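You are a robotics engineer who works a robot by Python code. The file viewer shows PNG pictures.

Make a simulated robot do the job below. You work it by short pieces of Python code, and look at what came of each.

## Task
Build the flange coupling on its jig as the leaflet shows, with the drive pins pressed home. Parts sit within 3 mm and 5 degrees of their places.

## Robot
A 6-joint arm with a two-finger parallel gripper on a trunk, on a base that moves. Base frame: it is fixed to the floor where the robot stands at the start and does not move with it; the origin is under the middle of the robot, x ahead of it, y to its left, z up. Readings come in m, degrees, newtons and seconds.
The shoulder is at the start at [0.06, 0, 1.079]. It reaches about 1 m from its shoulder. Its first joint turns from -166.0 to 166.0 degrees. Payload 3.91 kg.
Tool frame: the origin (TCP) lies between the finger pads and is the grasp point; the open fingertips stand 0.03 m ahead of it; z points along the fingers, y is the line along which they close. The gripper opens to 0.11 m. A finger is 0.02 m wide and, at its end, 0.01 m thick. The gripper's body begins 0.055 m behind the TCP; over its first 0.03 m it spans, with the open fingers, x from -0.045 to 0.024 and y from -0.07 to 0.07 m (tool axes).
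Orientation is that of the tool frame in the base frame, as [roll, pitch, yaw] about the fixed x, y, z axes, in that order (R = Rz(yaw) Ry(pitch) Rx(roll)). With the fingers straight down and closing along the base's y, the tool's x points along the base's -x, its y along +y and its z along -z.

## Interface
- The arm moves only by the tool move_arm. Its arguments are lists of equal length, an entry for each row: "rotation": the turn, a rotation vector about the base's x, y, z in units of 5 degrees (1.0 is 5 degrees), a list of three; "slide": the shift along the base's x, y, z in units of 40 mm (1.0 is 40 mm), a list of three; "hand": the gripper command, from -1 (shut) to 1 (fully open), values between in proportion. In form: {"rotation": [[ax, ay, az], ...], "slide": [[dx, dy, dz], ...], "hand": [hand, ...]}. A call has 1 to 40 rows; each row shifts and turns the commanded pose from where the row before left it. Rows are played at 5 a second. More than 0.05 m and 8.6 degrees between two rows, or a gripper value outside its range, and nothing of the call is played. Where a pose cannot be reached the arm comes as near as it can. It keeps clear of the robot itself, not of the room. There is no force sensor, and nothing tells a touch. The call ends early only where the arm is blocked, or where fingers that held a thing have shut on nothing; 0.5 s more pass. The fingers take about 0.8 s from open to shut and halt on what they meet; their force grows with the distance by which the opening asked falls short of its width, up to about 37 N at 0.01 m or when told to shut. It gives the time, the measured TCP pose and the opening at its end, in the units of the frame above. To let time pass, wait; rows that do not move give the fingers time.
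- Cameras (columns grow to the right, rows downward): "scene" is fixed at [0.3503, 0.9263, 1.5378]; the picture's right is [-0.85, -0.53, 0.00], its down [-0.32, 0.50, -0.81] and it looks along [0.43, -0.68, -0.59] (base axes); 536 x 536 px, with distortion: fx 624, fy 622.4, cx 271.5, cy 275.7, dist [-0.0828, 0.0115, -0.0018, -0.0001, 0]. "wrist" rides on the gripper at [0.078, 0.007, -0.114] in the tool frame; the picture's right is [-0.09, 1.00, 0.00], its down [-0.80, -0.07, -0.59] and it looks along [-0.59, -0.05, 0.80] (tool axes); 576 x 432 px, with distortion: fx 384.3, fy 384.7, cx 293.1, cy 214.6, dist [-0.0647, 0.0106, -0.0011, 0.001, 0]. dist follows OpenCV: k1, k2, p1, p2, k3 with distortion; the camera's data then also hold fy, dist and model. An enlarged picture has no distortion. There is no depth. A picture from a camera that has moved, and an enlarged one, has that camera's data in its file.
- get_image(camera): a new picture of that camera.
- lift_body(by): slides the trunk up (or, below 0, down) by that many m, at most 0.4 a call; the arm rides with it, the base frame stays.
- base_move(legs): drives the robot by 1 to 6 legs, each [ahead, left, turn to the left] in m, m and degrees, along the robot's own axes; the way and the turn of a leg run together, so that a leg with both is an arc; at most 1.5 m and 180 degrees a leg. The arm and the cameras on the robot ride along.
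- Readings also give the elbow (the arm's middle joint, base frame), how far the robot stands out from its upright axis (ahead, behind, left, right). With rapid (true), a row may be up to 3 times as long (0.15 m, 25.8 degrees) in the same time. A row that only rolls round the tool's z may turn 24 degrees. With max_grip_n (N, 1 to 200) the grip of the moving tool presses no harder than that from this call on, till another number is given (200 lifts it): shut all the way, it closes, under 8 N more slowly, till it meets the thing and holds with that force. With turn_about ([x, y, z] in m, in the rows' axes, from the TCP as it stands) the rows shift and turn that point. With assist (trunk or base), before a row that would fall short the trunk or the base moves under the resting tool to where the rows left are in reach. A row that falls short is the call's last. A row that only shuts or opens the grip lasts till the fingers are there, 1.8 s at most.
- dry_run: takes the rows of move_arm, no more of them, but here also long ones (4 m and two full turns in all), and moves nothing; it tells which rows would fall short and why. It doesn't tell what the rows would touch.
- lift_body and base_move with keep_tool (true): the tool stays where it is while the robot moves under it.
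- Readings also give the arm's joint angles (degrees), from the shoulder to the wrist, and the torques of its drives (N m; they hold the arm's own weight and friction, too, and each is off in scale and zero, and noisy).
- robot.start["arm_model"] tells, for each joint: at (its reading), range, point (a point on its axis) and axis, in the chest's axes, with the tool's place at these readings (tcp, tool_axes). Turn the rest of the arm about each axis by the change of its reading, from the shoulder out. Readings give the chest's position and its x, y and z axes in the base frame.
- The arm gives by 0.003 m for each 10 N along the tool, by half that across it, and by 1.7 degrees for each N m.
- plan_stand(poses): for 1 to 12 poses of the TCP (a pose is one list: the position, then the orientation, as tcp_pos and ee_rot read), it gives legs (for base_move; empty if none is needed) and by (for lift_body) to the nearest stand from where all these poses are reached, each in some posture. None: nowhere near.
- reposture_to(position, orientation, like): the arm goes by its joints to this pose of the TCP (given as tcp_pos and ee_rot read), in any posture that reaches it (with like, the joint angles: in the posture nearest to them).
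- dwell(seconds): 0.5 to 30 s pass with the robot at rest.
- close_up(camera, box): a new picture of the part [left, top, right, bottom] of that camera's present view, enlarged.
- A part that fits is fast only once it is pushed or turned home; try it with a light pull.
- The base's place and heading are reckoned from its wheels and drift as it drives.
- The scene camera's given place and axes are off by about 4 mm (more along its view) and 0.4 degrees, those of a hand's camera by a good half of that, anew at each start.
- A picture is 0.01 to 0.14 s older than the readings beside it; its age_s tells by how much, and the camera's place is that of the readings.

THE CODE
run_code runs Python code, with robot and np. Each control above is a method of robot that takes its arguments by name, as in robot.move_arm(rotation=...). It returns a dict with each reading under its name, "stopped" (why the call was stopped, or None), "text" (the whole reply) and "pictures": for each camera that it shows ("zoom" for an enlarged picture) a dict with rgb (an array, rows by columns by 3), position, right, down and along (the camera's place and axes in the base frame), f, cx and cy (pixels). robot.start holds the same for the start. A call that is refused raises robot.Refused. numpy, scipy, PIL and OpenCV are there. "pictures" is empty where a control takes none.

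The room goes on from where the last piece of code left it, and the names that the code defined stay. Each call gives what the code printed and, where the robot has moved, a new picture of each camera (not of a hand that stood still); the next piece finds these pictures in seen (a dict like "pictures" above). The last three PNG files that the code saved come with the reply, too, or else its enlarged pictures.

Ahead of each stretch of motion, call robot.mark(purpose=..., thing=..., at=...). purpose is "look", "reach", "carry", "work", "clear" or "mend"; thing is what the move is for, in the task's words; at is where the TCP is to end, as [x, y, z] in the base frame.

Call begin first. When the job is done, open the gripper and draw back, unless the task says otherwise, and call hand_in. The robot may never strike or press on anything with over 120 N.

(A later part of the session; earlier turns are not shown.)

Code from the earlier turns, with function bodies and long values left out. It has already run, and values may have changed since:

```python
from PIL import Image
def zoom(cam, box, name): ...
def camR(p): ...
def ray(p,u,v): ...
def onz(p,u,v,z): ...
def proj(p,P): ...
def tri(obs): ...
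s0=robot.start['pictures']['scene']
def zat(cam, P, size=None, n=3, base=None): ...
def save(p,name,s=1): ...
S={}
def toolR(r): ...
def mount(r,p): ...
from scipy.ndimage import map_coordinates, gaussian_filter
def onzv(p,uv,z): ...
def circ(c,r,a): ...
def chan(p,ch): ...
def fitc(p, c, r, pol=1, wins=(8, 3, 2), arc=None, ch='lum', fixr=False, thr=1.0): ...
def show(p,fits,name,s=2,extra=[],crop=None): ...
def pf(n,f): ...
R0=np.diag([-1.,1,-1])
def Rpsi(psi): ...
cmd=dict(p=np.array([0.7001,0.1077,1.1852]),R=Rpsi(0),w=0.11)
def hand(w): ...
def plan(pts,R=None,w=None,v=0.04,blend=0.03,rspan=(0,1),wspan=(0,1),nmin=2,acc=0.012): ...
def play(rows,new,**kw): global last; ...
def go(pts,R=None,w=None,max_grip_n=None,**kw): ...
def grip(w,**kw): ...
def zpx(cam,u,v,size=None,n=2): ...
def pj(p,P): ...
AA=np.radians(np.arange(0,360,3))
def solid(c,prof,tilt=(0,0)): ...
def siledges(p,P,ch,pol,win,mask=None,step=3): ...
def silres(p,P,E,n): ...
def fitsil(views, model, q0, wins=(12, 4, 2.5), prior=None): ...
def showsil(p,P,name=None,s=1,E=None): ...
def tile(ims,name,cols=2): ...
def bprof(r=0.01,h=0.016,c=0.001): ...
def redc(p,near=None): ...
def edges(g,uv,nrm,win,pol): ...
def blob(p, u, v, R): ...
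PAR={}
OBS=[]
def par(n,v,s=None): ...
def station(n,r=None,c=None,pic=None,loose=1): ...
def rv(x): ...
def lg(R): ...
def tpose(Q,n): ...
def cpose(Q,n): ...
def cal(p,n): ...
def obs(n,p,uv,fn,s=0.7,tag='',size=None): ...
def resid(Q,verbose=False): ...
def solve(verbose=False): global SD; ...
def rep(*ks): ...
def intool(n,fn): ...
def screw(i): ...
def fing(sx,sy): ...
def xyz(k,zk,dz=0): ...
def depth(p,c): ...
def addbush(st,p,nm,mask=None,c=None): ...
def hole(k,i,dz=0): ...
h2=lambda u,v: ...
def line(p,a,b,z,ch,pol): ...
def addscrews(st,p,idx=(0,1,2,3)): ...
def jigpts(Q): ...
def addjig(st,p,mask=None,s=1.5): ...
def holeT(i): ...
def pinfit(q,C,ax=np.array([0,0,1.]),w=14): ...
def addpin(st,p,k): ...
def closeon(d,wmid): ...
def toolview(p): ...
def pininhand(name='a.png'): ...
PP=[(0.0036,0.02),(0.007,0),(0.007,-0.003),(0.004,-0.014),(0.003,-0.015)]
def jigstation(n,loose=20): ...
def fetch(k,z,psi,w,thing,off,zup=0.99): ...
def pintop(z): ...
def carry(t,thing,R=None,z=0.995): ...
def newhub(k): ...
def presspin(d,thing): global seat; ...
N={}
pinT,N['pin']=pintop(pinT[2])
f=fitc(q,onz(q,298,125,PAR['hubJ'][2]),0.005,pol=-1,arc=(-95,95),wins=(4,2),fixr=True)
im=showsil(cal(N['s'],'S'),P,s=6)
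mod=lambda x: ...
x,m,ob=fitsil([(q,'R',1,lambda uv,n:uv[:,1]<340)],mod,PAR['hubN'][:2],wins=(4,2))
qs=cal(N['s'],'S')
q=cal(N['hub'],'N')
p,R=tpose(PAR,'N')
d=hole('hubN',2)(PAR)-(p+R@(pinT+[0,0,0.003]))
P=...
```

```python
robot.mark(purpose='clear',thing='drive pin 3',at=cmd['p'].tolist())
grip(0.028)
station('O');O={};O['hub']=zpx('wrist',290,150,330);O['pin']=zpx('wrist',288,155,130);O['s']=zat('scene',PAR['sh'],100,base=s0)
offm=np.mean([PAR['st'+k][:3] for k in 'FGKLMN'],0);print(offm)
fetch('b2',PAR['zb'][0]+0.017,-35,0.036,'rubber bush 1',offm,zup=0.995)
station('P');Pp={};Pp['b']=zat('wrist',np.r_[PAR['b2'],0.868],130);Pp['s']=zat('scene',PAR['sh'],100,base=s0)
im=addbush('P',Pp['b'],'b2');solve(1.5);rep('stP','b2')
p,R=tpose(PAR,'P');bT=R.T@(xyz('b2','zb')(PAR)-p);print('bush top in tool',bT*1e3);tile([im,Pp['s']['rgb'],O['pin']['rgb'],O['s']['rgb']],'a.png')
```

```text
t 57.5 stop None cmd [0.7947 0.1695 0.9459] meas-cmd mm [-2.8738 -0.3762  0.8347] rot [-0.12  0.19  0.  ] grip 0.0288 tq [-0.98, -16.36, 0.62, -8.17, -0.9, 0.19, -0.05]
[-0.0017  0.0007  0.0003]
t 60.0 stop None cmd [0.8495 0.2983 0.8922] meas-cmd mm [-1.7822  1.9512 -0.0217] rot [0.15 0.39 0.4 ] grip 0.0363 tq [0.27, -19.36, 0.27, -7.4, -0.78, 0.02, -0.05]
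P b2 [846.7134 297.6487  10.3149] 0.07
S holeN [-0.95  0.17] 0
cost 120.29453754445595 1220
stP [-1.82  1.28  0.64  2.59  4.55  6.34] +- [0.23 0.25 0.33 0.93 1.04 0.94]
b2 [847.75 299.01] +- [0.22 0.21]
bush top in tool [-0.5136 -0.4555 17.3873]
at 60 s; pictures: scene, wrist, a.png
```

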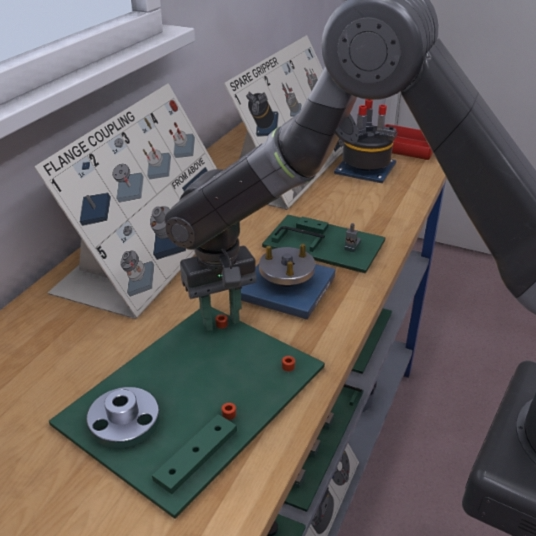

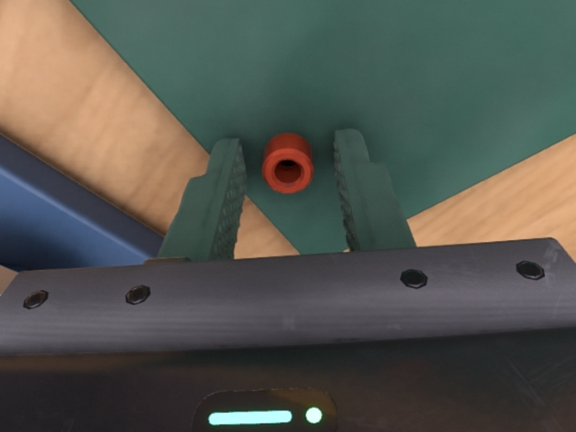

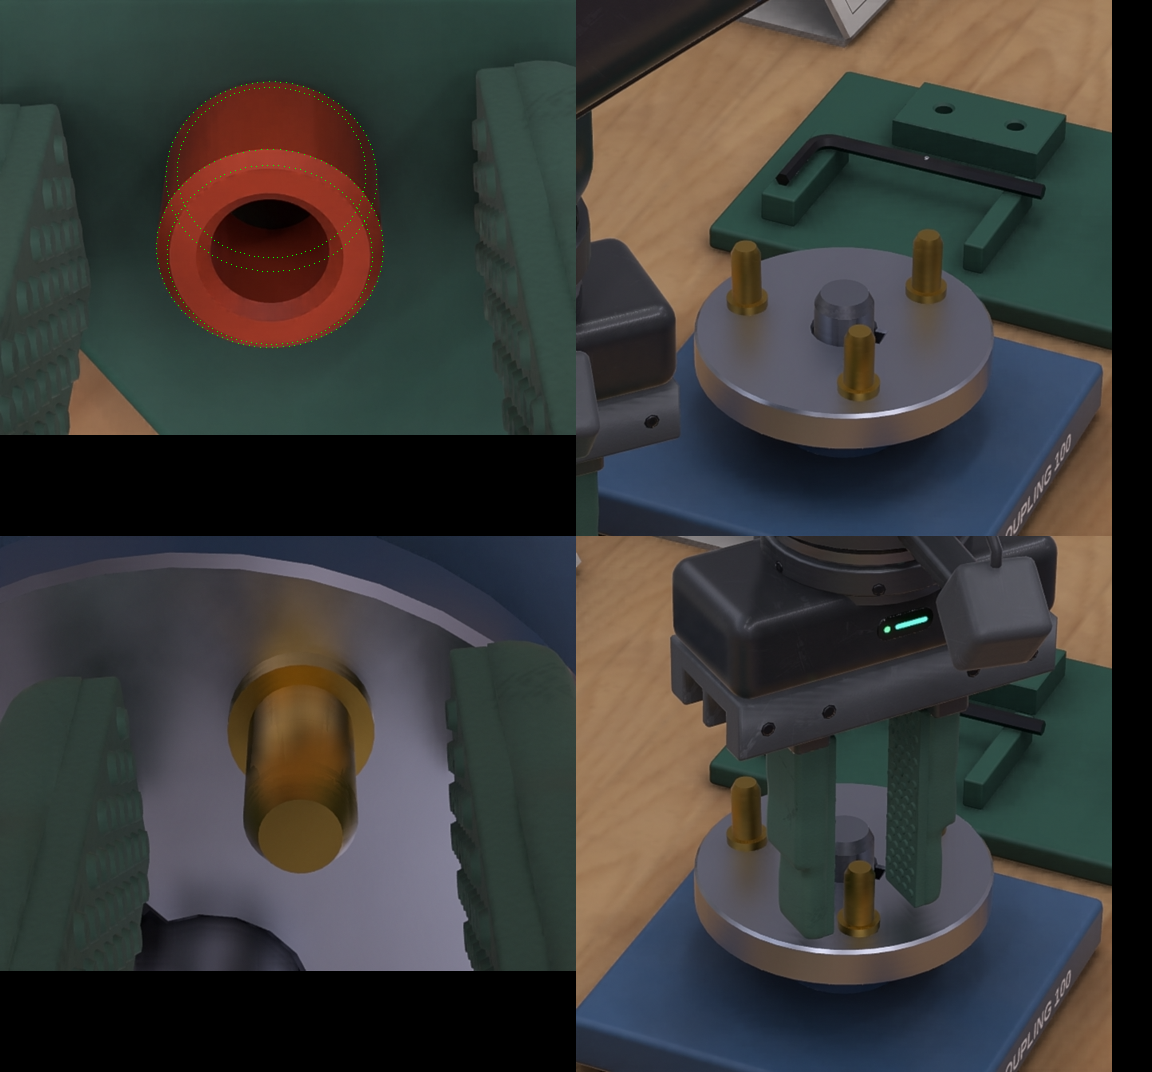

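```python
UP=[(0.0036,0),(0.005,-0.0035),(0.005,-0.012)]
def pintips(p,idx,hub='hubN'):
    q=cal(p,'S');z=PAR['hubJ'][2]+0.023;out={};Ps=[]
    for i in idx:
        c=hole(hub,i,0.023)(PAR);mod=lambda x:solid([x[0],x[1],z],UP)
        x,m,ob=fitsil([(q,'B',-1,lambda uv,n:n[:,1]<0.1)],mod,c[:2],wins=(5,3,2));x2,m2,ob=fitsil([(q,'yel',1,lambda uv,n:n[:,1]<0.1)],mod,c[:2],wins=(5,3,2))
        out[i]=np.r_[x2,z];Ps.append(mod(x2));print(i,x*1e3,x2*1e3,'from nominal',(x2-c[:2])*1e3,round(m,2),round(m2,2))
    return out,showsil(q,np.vstack(Ps),s=3)[600:1300,300:1300]
tips,im=pintips(Pp['s'],(0,1,2));Image.fromarray(im).save('c.png')
grip(0.0)
def bushinhand(z):
    p=zpx('wrist',288,155,130);q=toolview(p)
    f=fitc(q,[0,0,-z-0.0012],0.0054,ch='R',pol=-1,wins=(14,5,2));X=R0@f['c'];print('bush bore in tool',X*1e3,f['r']*1e3,f['med'],f['uv']);return np.r_[X[:2],z],p
bT,_=bushinhand(bT[2])
assert np.abs(bT[:2]).max()<0.002 and np.abs(tips[2]-hole('hubN',2,0.023)(PAR)).max()<0.002
t=tips[2]+[0,0,0.016+0.005]-cmd['R']@bT-PAR['stN'][:3]
carry(t,'rubber bush 1');station('Q');Qq={}
Qq['hub']=zpx('wrist',290,150,330);Qq['s']=zat('scene',PAR['sh'],100,base=s0);bT,Qq['b']=bushinhand(bT[2])
tile([Qq['hub']['rgb'],Qq['b']['rgb']],'a.png');save(Qq['s'],'b.png',2)
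```

```text
0 [801.3061 110.3549] [801.6937 109.7143] from nominal [ 0.0417 -0.8765] 0.19 0.15
1 [850.4284 146.9037] [849.8846 148.0711] from nominal [0.703  0.0045] 0.34 0.18
2 [791.8843 171.2021] [792.2769 170.4714] from nominal [-0.6849 -0.0191] 0.31 0.23
t 60.7 stop None cmd [0.8495 0.2983 0.8922] meas-cmd mm [-1.6822  1.2512 -0.9217] rot [0.15 0.39 0.4 ] grip 0.0187 tq [-0.18, -19.33, 0.66, -7.78, -0.8, 0.09, -0.03]
bush bore in tool [-0.8778 -0.0556 18.5873] 5.295653201744201 0.0478932297450496 [292.2394 294.0042]
t 63.4 stop None cmd [0.7933 0.1699 0.9702] meas-cmd mm [-2.263   0.7172  0.0797] rot [0.15 0.39 0.4 ] grip 0.0187 tq [-0.47, -16.66, -0.23, -8.61, -0.81, 0.05, 0.04]
bush bore in tool [-0.5611  0.0426 18.5873] 5.59331852123014 0.45682221486898467 [293.0098 290.8189]
at 63 s; pictures: scene, wrist, c.png, a.png, b.png
```

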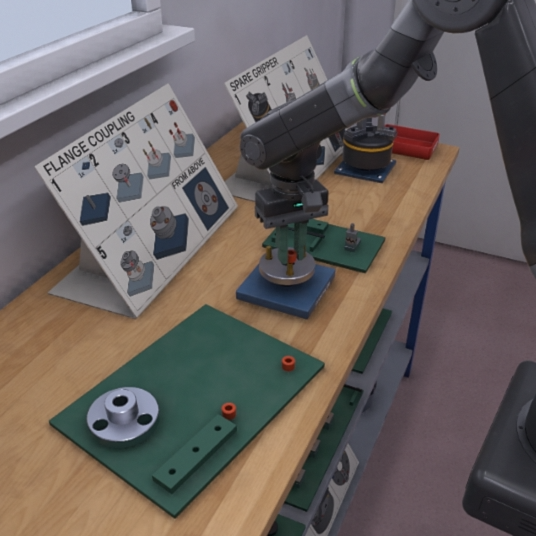

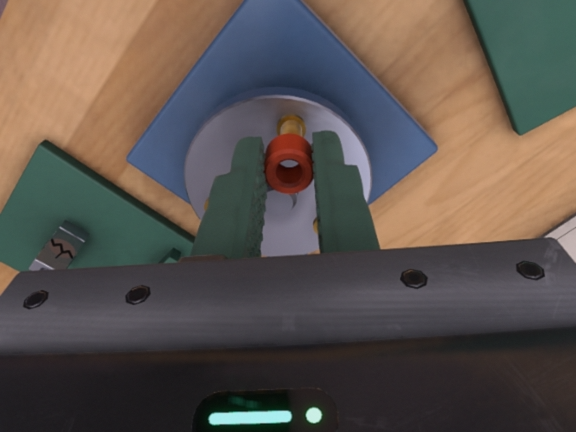

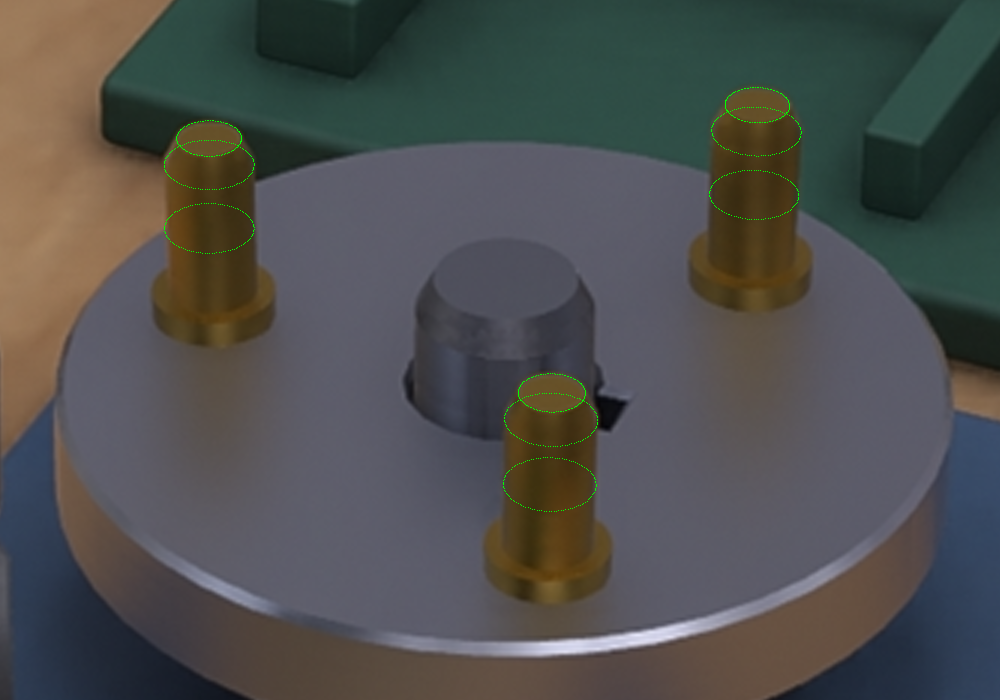

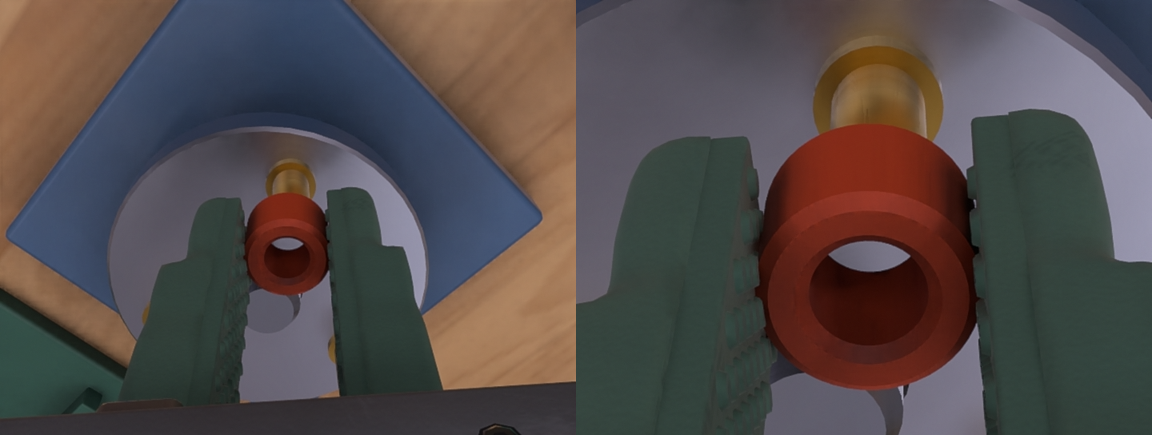

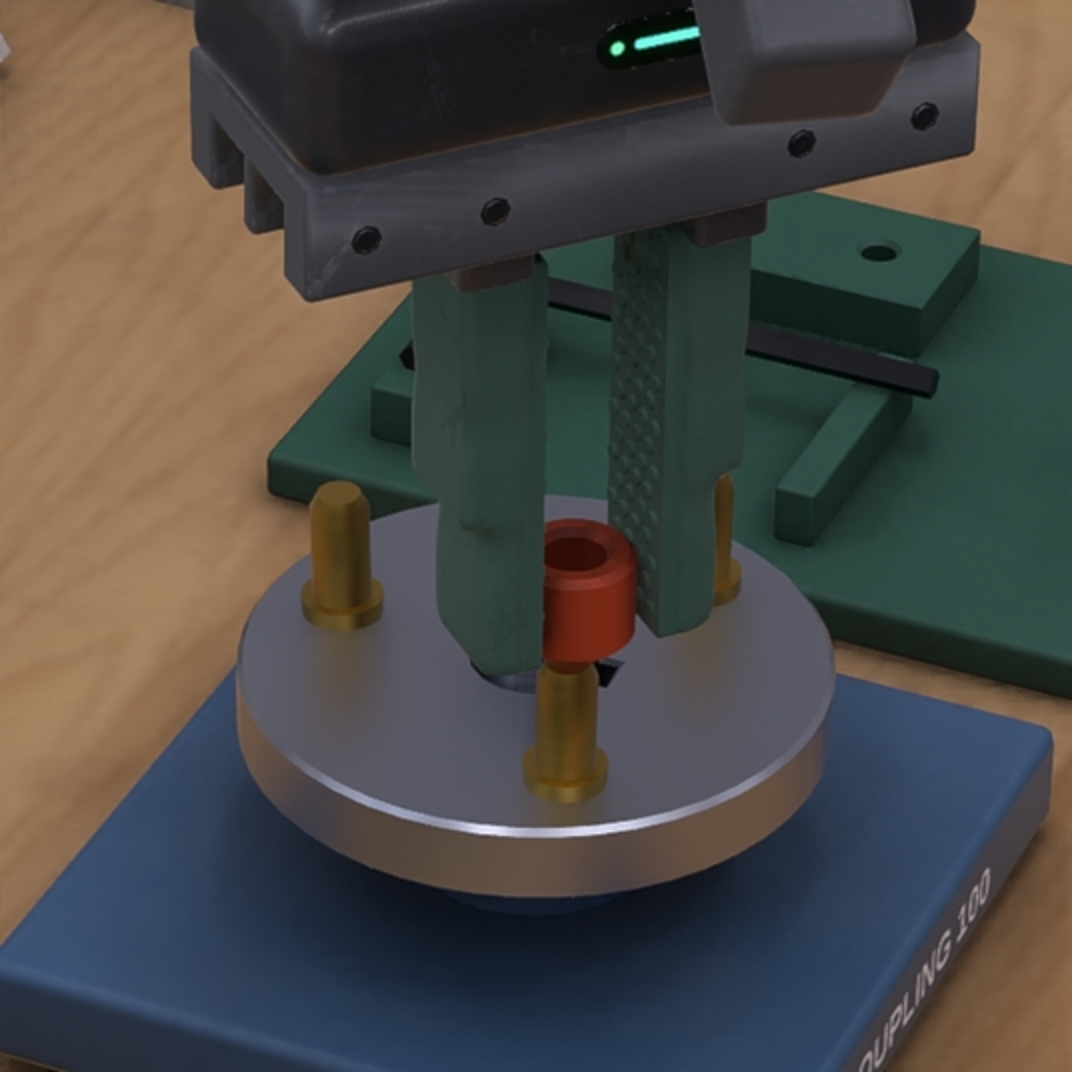

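```python
addscrews('Q',Qq['s']);addjig('Q',Qq['hub'])
par('q2',tips[2][:2],0.0005)
def pinJ(k,dz): return lambda Q:np.r_[Q[k],Q['hubJ'][2]+dz]
q=cal(Qq['b'],'Q');fc=fitc(q,onz(q,302,106,PAR['hubJ'][2]+0.003),0.00703,ch='B',pol=-1,arc=(-105,105),wins=(4,2),fixr=True);pf('collar',fc);obs('Q',Qq['b'],fc['uv'],pinJ('q2',0.003),2,'cJ')
solve(1.7);rep('stQ','q2')
def bushworld(st,pw,ps,bT,smask=None):
    p,R=tpose(PAR,st);c=p+R@bT;mod=lambda x:solid(x,bprof(0.01,0.0157))
    def mk(pic,extra=None):
        g=chan(pic,'red')
        return lambda uv,n:(map_coordinates(g,(uv-5*n)[:,::-1].T,order=1)>30)&(extra(uv,n) if extra else True)
    views=[(cal(pw,st),'red',1,mk(pw,lambda uv,n:abs(n[:,1])>0.35))]
    if ps is not None: views.append((cal(ps,'S'),'red',1,mk(ps,smask)))
    x,m,ob=fitsil(views,mod,c,wins=(6,3,2),prior=lambda x:(x-c)/0.0003)
    print('bush',x*1e3,'vs hand',(x-c)*1e3,m);tile([showsil(v[0],mod(x),s=2) for v in views],'a.png');return x
x=bushworld('Q',Qq['b'],Qq['s'],np.array([-0.00088,0,bT[2]]),lambda uv,n:n[:,0]>-0.3)
d=pinJ('q2',0.003+0.016)(PAR)-x;print('to seat',d*1e3,'tip by scene',(tips[2]-x)*1e3)
```

```text
screws [array([ 0.5, -2.5]), array([ 0.5, -2.7]), array([ 1. , -2.6]), array([ 1. , -2.7])]
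jig edges Q 105 1.417041267702682
collar [0.7924 0.1706 0.9127] r 7.03 med 0.22 n 106 [301.799  108.5062]
cost 146.4602937533747 1347
stQ [-1.88  0.83  0.78  3.05  3.51  4.94] +- [0.2  0.23 0.23 0.71 0.77 0.84]
q2 [792.37 170.79] +- [0.27 0.26]
bush [791.5654 170.6124 954.4546] vs hand [-0.477   0.3497  0.8429] 0.1723037144344346
to seat [  0.8002   0.1757 -25.7597] tip by scene [  0.7116  -0.141  -21.7649]
at 63 s; pictures: none, as the robot has not moved
```

```python
def setdown(d,thing,extra=0.0008,v=0.007):
    t=cmd['p']+d-[0,0,extra];robot.mark(purpose='carry',thing=thing,at=t.tolist())
    return go([[t[0],t[1],cmd['p'][2]-0.003],t],v=v,blend=0.002)
setdown(np.array([0.0007,0.0001,d[2]]),'rubber bush 1')
_,pb=bushinhand(bT[2]);ps=zat('scene',PAR['sh'],100,base=s0);tile([pb['rgb'],ps['rgb']],'a.png')
```

```text
t 64.8 stop None cmd [0.794  0.17   0.9437] meas-cmd mm [-2.163   0.8172  1.8394] rot [0.23 0.33 0.4 ] grip 0.0187 tq [0.02, -17.54, 0.27, -7.68, -0.74, 0.15, -0.02]
bush bore in tool [-0.8891  0.4343 18.5873] 5.763367311079067 0.37479358043032573 [297.5608 293.9114]
at 65 s; pictures: scene, wrist, a.png
```

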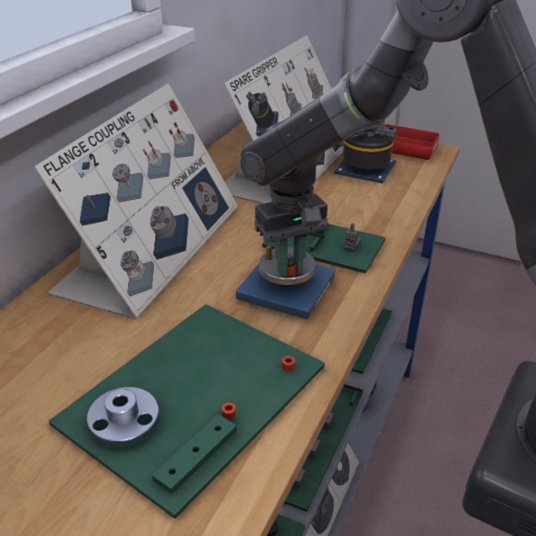

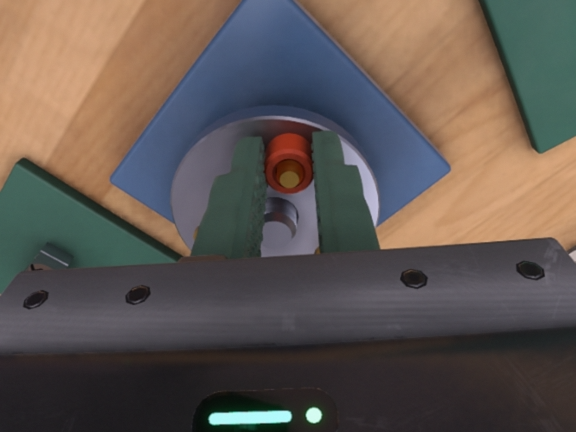

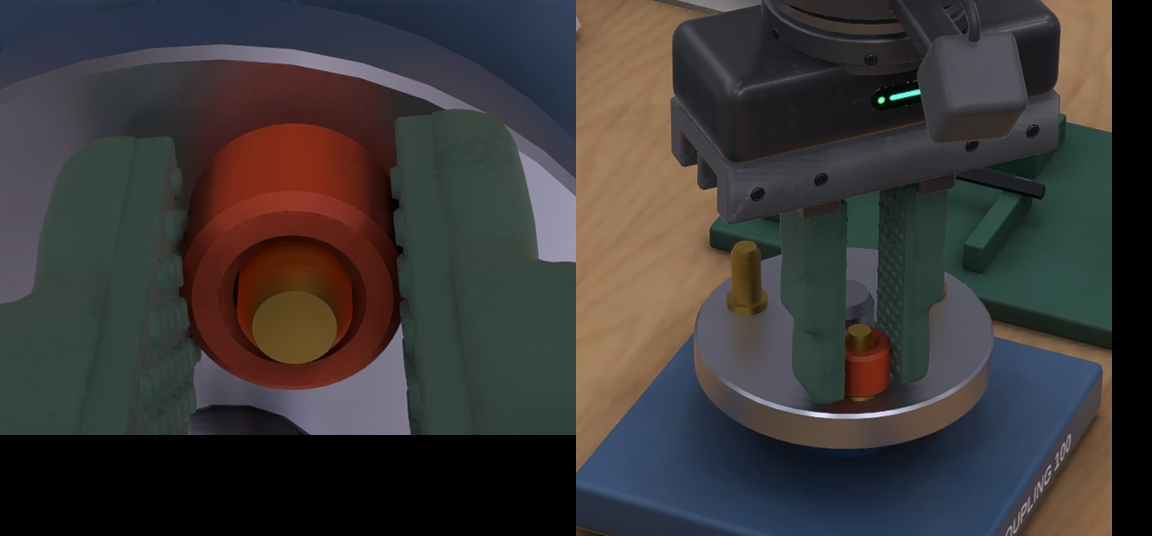

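```python
robot.mark(purpose='clear',thing='rubber bush 1',at=cmd['p'].tolist())
grip(0.036)
offm=np.mean([PAR['st'+k][:3] for k in 'FGKLMNPQ'],0)
fetch('b1',PAR['zb'][0]+0.017,10,0.036,'rubber bush 2',offm,zup=0.995)
station('R');Rr={};Rr['b']=zat('wrist',np.r_[PAR['b1'],0.868],130);Rr['s']=zat('scene',PAR['sh'],100,base=s0)
im=addbush('R',Rr['b'],'b1');solve(1.7);rep('stR','b1')
p,R=tpose(PAR,'R');bT=R.T@(xyz('b1','zb')(PAR)-p);print('bush top in tool',bT*1e3);tile([im,Rr['s']['rgb']],'a.png')
```

```text
t 65.5 stop None cmd [0.794  0.17   0.9437] meas-cmd mm [-2.763   1.5172 -0.5606] rot [-0.22  0.03  0.4 ] grip 0.0357 tq [-0.25, -17.35, 0.42, -7.52, -0.74, -0.01, -0.09]
t 68.1 stop None cmd [0.7028 0.3258 0.8921] meas-cmd mm [-3.6015 -0.3162 -0.13  ] rot [-0.23  0.16  0.2 ] grip 0.0357 tq [0.27, -14.63, 0.62, -5.41, -0.45, -0.01, -0.04]
R b1 [700.9139 325.4059  10.275 ] 0.06
cost 150.1453523126768 1362
stR [-2.21 -0.11  0.26 -2.87  2.43  3.6 ] +- [0.26 0.2  0.31 0.93 0.86 0.87]
b1 [700.91 326.57] +- [0.23 0.19]
bush top in tool [-0.519   0.8285 16.9037]
at 68 s; pictures: scene, wrist, a.png
```

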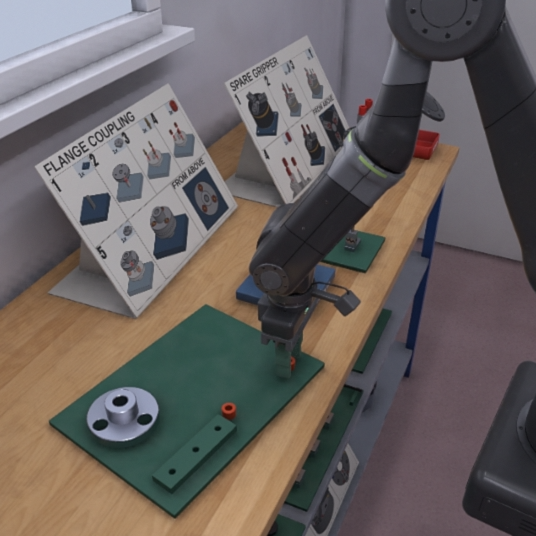

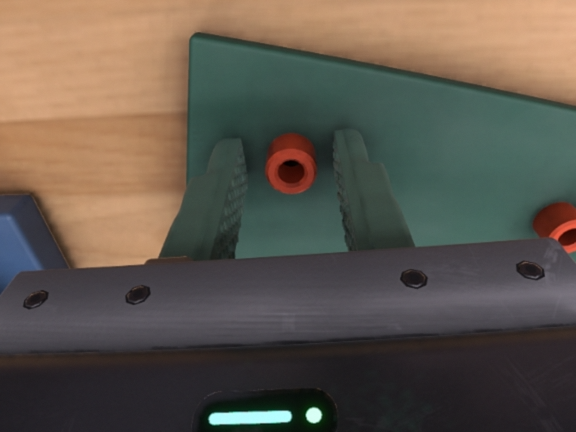

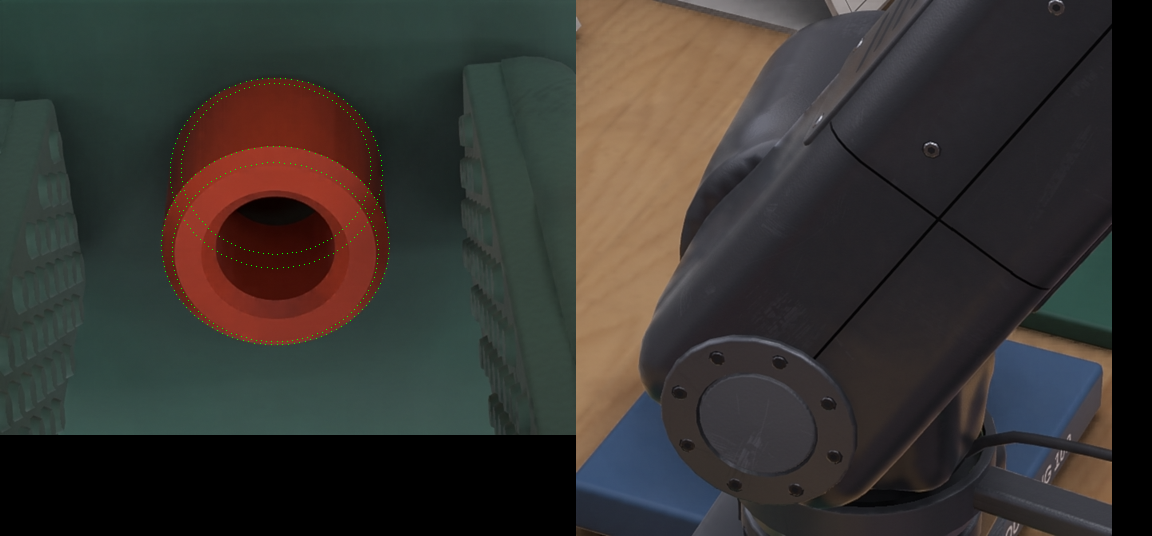

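```python
grip(0.0)
bT,_=bushinhand(bT[2]);assert np.abs(bT[:2]).max()<0.002
t=tips[1]+[0,0,0.016+0.005]-cmd['R']@bT-PAR['stL'][:3]
carry(t,'rubber bush 2');station('U');U={}
U['hub']=zpx('wrist',290,130,330);U['s']=zat('scene',PAR['sh'],100,base=s0);U['b']=zpx('wrist',288,155,130)
addjig('U',U['hub']);par('q1',tips[1][:2],0.0005)
q=cal(U['hub'],'U');f=fitc(q,PAR['sh'],0.008,pol=0,wins=(4,2));pf('sh',f);obs('U',U['hub'],f['uv'],'sh',.6)
q=cal(U['b'],'U');fc=fitc(q,pinJ('q1',0.003)(PAR),0.00703,ch='B',pol=-1,arc=(-105,105),wins=(8,4,2),fixr=True);pf('collar',fc);obs('U',U['b'],fc['uv'],pinJ('q1',0.003),2,'cJ')
U['b2']=None
solve(1.7);rep('stU','q1')
x=bushworld('U',U['b'],U['s'],bT,lambda uv,n:n[:,0]>0.3)
d=pinJ('q1',0.003+0.016)(PAR)-x;print('to seat',d*1e3,'tip by scene',(tips[1]-x)*1e3)
save(U['s'],'b.png',2)
```

```text
t 68.8 stop None cmd [0.7028 0.3258 0.8921] meas-cmd mm [-0.8015  0.3838 -0.43  ] rot [-0.25  0.26  0.2 ] grip 0.0184 tq [-0.03, -15.04, 0.53, -4.81, -0.59, 0.1, -0.01]
bush bore in tool [ 0.751   0.0216 18.1037] 5.246746009315183 0.06056885945256622 [291.1035 280.7003]
t 71.7 stop None cmd [0.853  0.1479 0.9704] meas-cmd mm [-1.0356  0.4379  1.7054] rot [-0.25  0.26  0.2 ] grip 0.0184 tq [-0.96, -18.45, 0.54, -8.95, -0.96, 0.01, 0.01]
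jig edges U 89 0.9673945434790346
sh [0.8143 0.1429 0.9238] r 8.01 med 0.06 n 133 [277.3167  88.6055]
collar [0.8493 0.1484 0.9127] r 7.03 med 0.15 n 84 [296.6315  87.3122]
cost 157.65241683617592 1467
stU [-1.89  0.42  0.3  -3.13  3.49  3.37] +- [0.23 0.19 0.29 0.83 0.82 0.81]
q1 [849.43 148.15] +- [0.28 0.25]
bush [850.4754 148.1216 953.3239] vs hand [ 0.1273  0.007  -0.4685] 0.2510812799783153
to seat [ -1.0453   0.0331 -24.6086] tip by scene [ -0.5909  -0.0505 -20.6342]
at 72 s; pictures: scene, wrist, b.png
```

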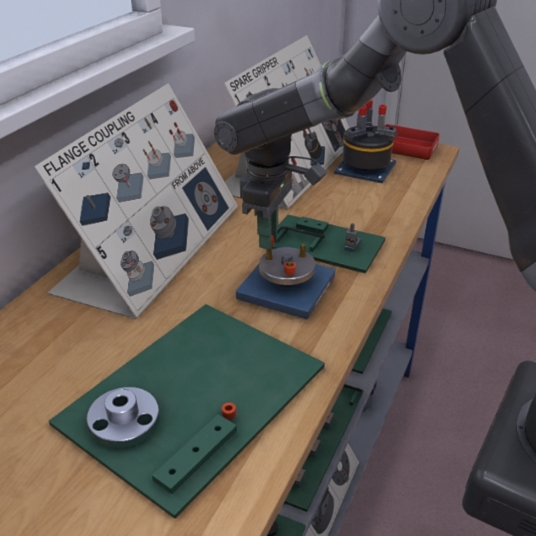

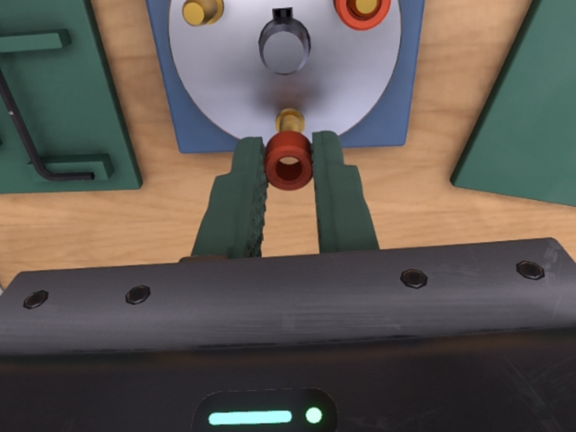

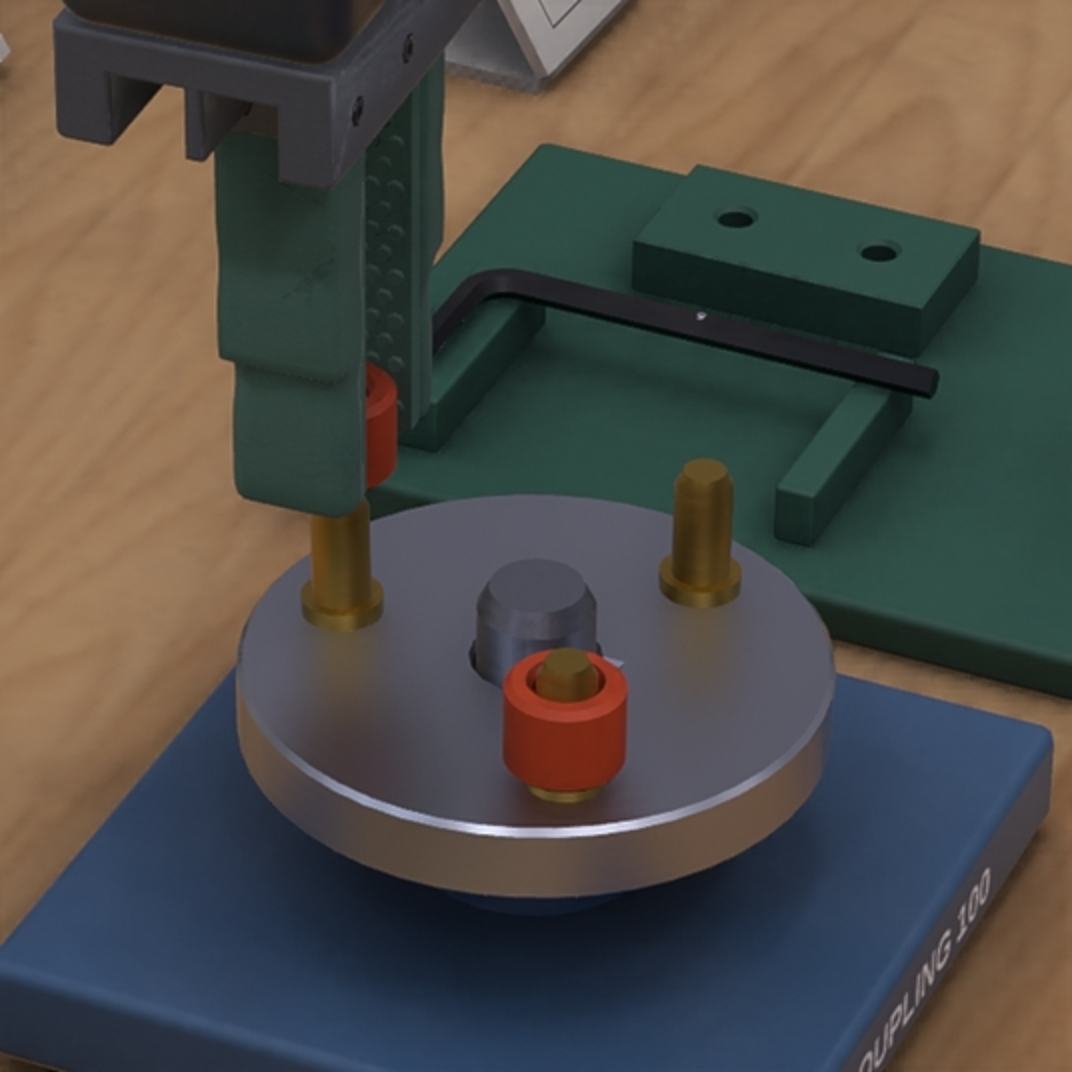

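```python
setdown(np.array([-0.0008,0.0,d[2]]),'rubber bush 2')
pb=zpx('wrist',288,155,130);ps=zat('scene',PAR['sh'],100,base=s0);tile([pb['rgb'],ps['rgb']],'a.png')
# room round the last bush
sp=cal(S['pins'],'S');c1=onz(sp,*h2(808,156),0.8727);c2=onz(sp,*h2(1025,286),0.8727);print('rack end',c1,c2,'b0',PAR['b0'])
for c in (c1,c2): print((Rpsi(85).T@(c-np.r_[PAR['b0'],0.8727]))*1e3)
```

```text
t 73.0 stop None cmd [0.8522 0.1479 0.945 ] meas-cmd mm [-2.2356  1.1379  1.3139] rot [-0.23  0.16  0.2 ] grip 0.0184 tq [-0.7, -17.99, -0.06, -9.15, -0.68, 0.12, -0.09]
rack end [0.7295 0.4715 0.8727] [0.6957 0.4741 0.8727] b0 [0.7225 0.4553]
[-16.801  -5.56    0.   ]
[-16.4199  28.2998   0.    ]
at 73 s; pictures: scene, wrist, a.png
```

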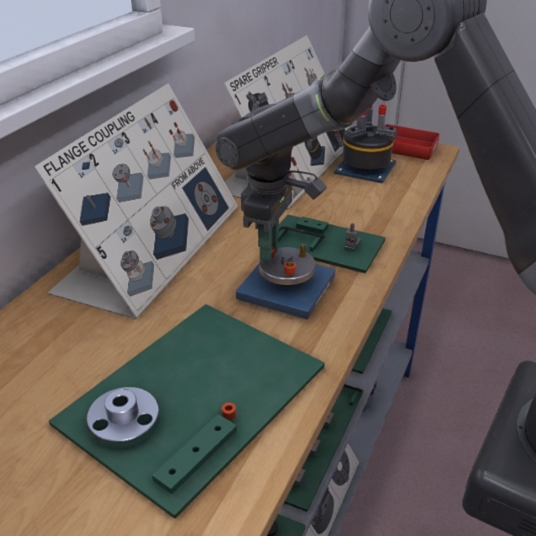

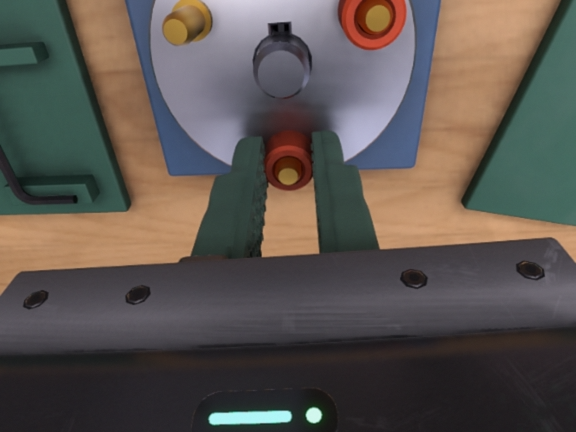

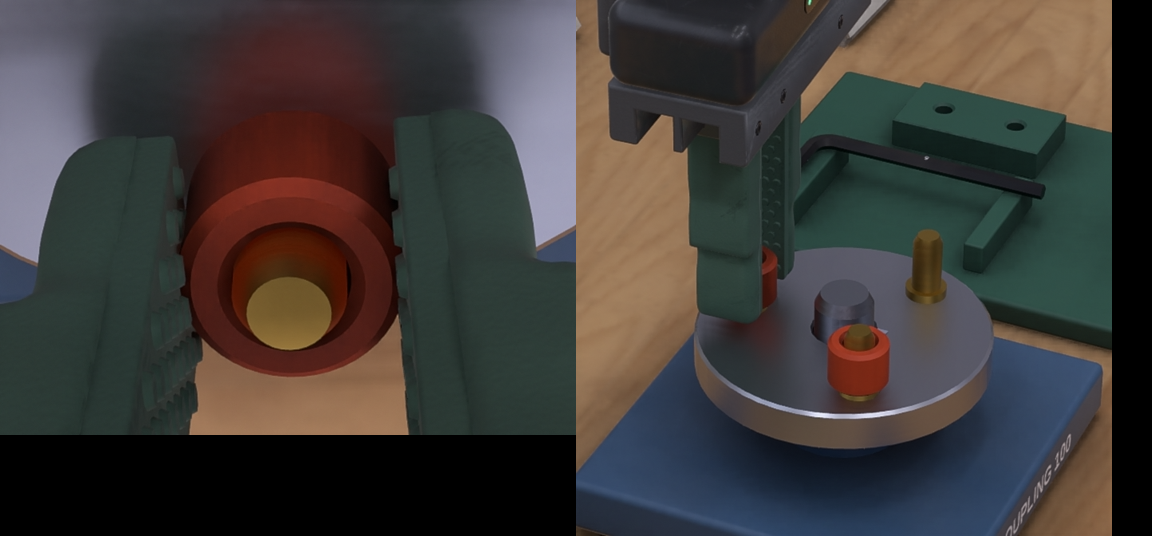

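```python
robot.mark(purpose='clear',thing='rubber bush 2',at=cmd['p'].tolist())
grip(0.036)
offm=np.mean([PAR['st'+k][:3] for k in 'FKMR'],0)
fetch('b0',PAR['zb'][0]+0.017,85,0.036,'rubber bush 3',offm,zup=0.995)
station('V');V={};V['b']=zat('wrist',np.r_[PAR['b0'],0.868],130)
im=addbush('V',V['b'],'b0');solve(1.7);rep('stV','b0')
p,R=tpose(PAR,'V');bT=R.T@(xyz('b0','zb')(PAR)-p);print('bush top in tool',bT*1e3);tile([im],'a.png',1)
```

```text
t 73.8 stop None cmd [0.8522 0.1479 0.945 ] meas-cmd mm [-2.7356  1.8379  0.3139] rot [-0.25  0.26  0.2 ] grip 0.0363 tq [0.32, -19.22, 0.3, -8.73, -0.83, -0.06, -0.07]
t 78.5 stop None cmd [0.7242 0.4548 0.8925] meas-cmd mm [-1.344   1.3966  0.6311] rot [0.02 0.2  0.1 ] grip 0.0363 tq [-0.04, -16.87, 0.38, -5.56, -0.45, 0.03, -0.16]
V b0 [725.0049 453.9243  10.2707] 0.12
cost 161.54448140951018 1482
stV [-2.03  0.47  0.43 -0.21  2.64  1.2 ] +- [0.22 0.29 0.3  0.85 0.92 0.95]
b0 [722.57 455.31] +- [0.22 0.21]
bush top in tool [-0.0759 -0.3894 17.3659]
at 79 s; pictures: scene, wrist, a.png
```

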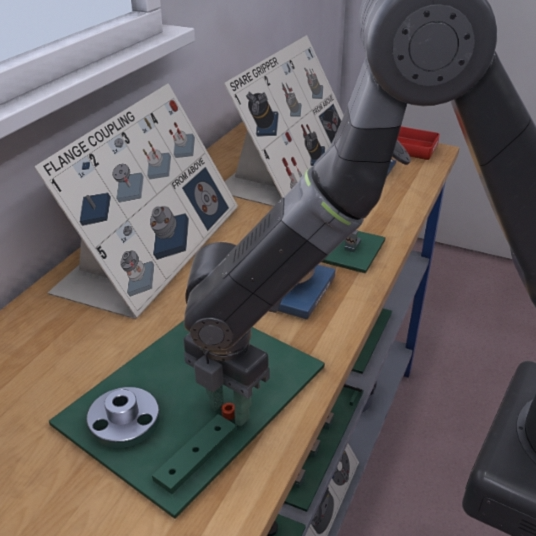

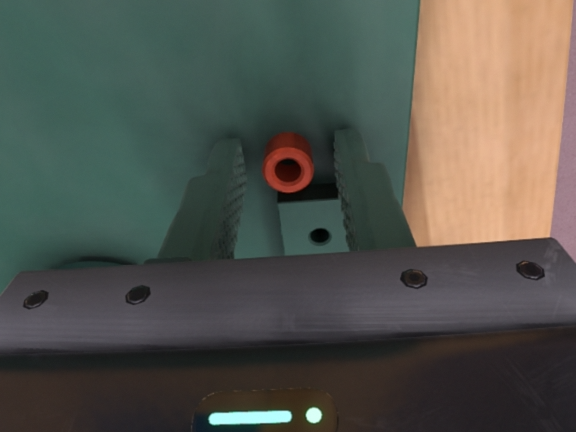

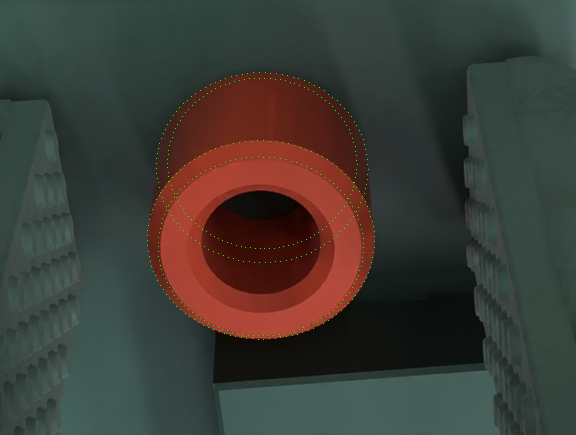

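```python
grip(0.0)
bT,_=bushinhand(bT[2]);assert np.abs(bT[:2]).max()<0.002
t=tips[0]+[0,0,0.016+0.005]-Rpsi(75)@bT-np.mean([PAR['st'+k][:3] for k in 'GQU'],0)
carry(t,'rubber bush 3',Rpsi(75));station('W');W={}
W['hub']=zpx('wrist',290,140,350);W['s']=zat('scene',PAR['sh'],100,base=s0);W['b']=zpx('wrist',288,155,130)
addjig('W',W['hub']);par('q0',tips[0][:2],0.0005)
q=cal(W['b'],'W');fc=fitc(q,pinJ('q0',0.003)(PAR),0.00703,ch='B',pol=-1,arc=(-105,105),wins=(8,4,2),fixr=True);pf('collar',fc);obs('W',W['b'],fc['uv'],pinJ('q0',0.003),2,'cJ')
solve(1.7);rep('stW','q0')
x=bushworld('W',W['b'],W['s'],bT,lambda uv,n:n[:,0]<-0.2)
d=pinJ('q0',0.003+0.016)(PAR)-x;print('to seat',d*1e3,'tip by scene',(tips[0]-x)*1e3)
save(W['s'],'b.png',2);show(q,[fc],'c.png',1)
```

```text
t 79.3 stop None cmd [0.7242 0.4548 0.8925] meas-cmd mm [-1.144   1.6966  0.7311] rot [-0.07  0.31  0.1 ] grip 0.019 tq [0.33, -16.23, 0.54, -6.2, -0.59, -0.02, -0.06]
bush bore in tool [ 0.0614  0.0456 18.5659] 5.248186976289072 0.045503650820340205 [292.0666 285.0756]
t 83.0 stop None cmd [0.8036 0.1092 0.9705] meas-cmd mm [-1.77   -0.3089  1.5332] rot [-0.1   0.03  0.1 ] grip 0.0188 tq [-0.46, -18.04, 0.59, -8.9, -0.85, 0.01, 0.04]
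jig edges W 75 0.46956716130656656
collar [0.8016 0.1108 0.9127] r 7.03 med 0.34 n 92 [297.9975 110.6999]
cost 166.29605966160923 1571
stW [-1.99 -0.28  0.73 -1.79  0.54  1.37] +- [0.21 0.29 0.29 0.81 0.85 0.79]
q0 [801.65 110.06] +- [0.25 0.29]
bush [801.4865 108.8441 953.6582] vs hand [-0.0226 -0.0028 -0.1679] 0.2161587678767063
to seat [  0.1675   1.2164 -24.9095] tip by scene [  0.2073   0.8702 -20.9685]
at 83 s; pictures: scene, wrist, b.png, c.png
```

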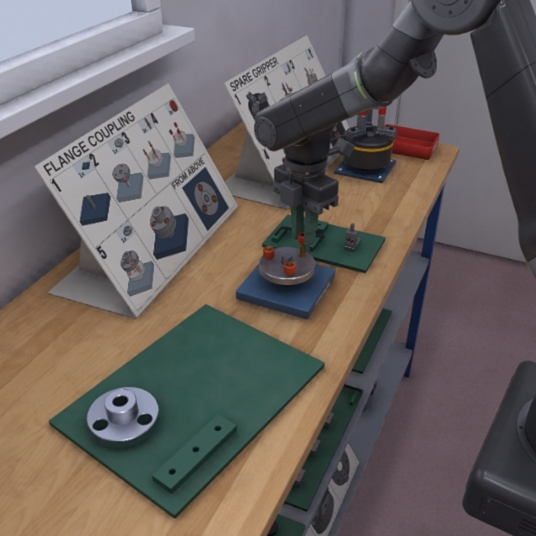

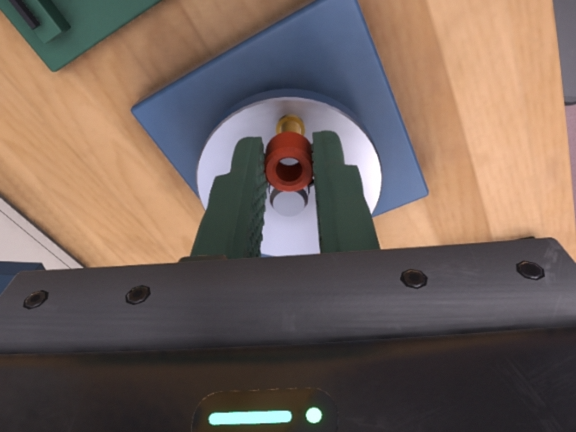

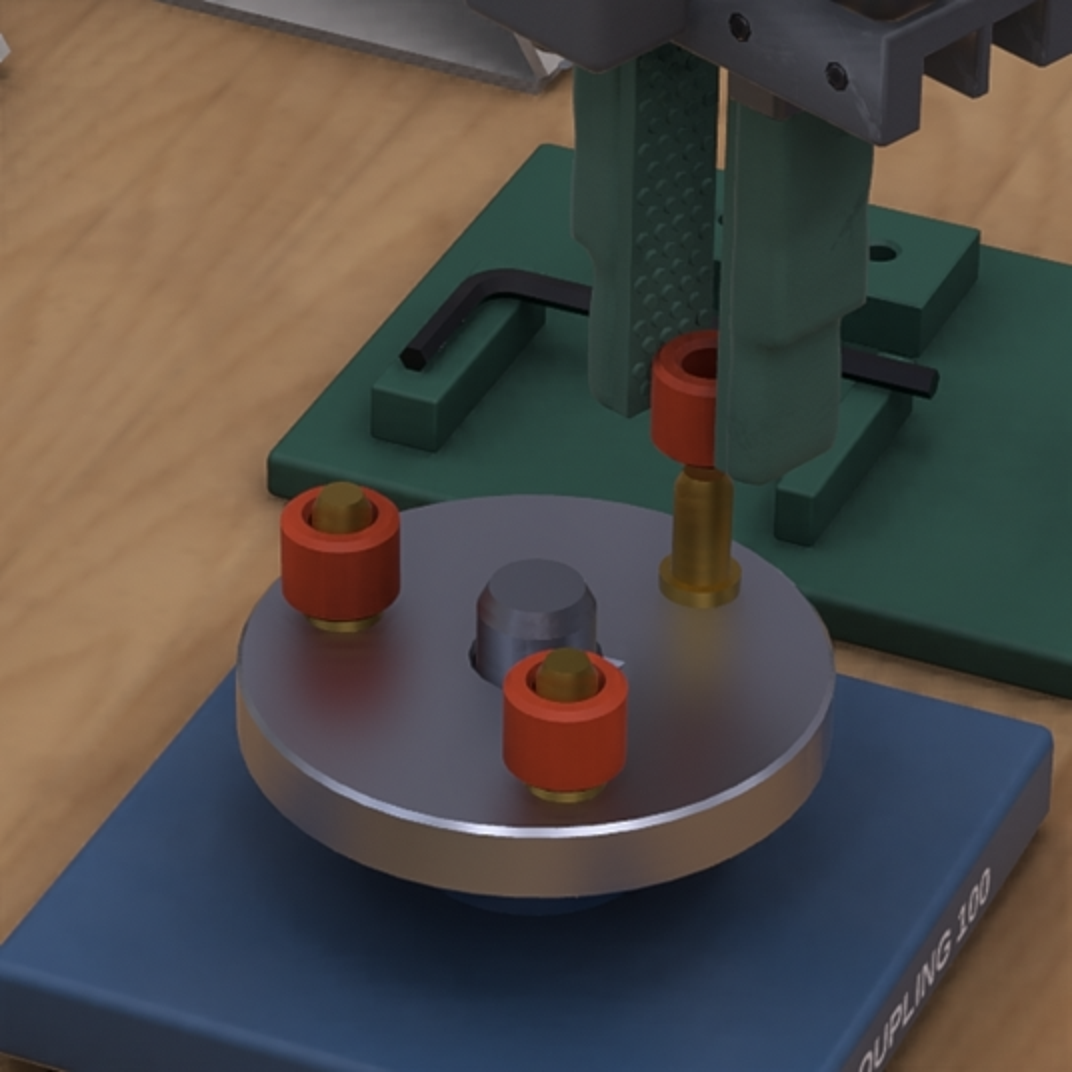

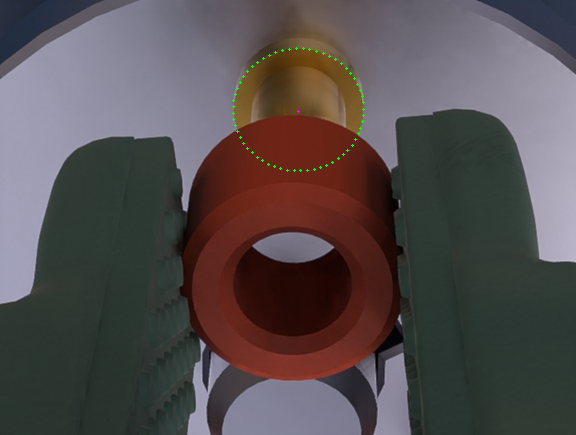

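```python
setdown(np.array([0.0002,0.001,d[2]]),'rubber bush 3')
pb=zpx('wrist',288,155,130);ps=zat('scene',PAR['sh'],100,base=s0);tile([pb['rgb'],ps['rgb']],'a.png')
su=cal(S['up'],'S');ztray=PAR['zb'][0]-0.016
c=onz(su,268,262,ztray+0.014)
mod=lambda x:solid(x,[(0.049,0),(0.05,-0.001)])
x,m,ob=fitsil([(su,'R',1,None)],mod,c,wins=(20,8,3,2));print(x,m,x[2]-ztray)
showsil(su,np.vstack([mod(x),circ([x[0],x[1],ztray+0.001],0.05,AA)]),'b.png',2);xu=x
```

```text
t 84.2 stop None cmd [0.8038 0.1102 0.9448] meas-cmd mm [-2.17    0.0911  2.0427] rot [-0.07  0.12  0.2 ] grip 0.0188 tq [-1.29, -16.19, 0.5, -8.56, -0.67, -0.24, 0.05]
[0.8412 0.5448 0.878 ] 0.15581445320040643 0.01844220815199371
at 84 s; pictures: scene, wrist, a.png, b.png
```

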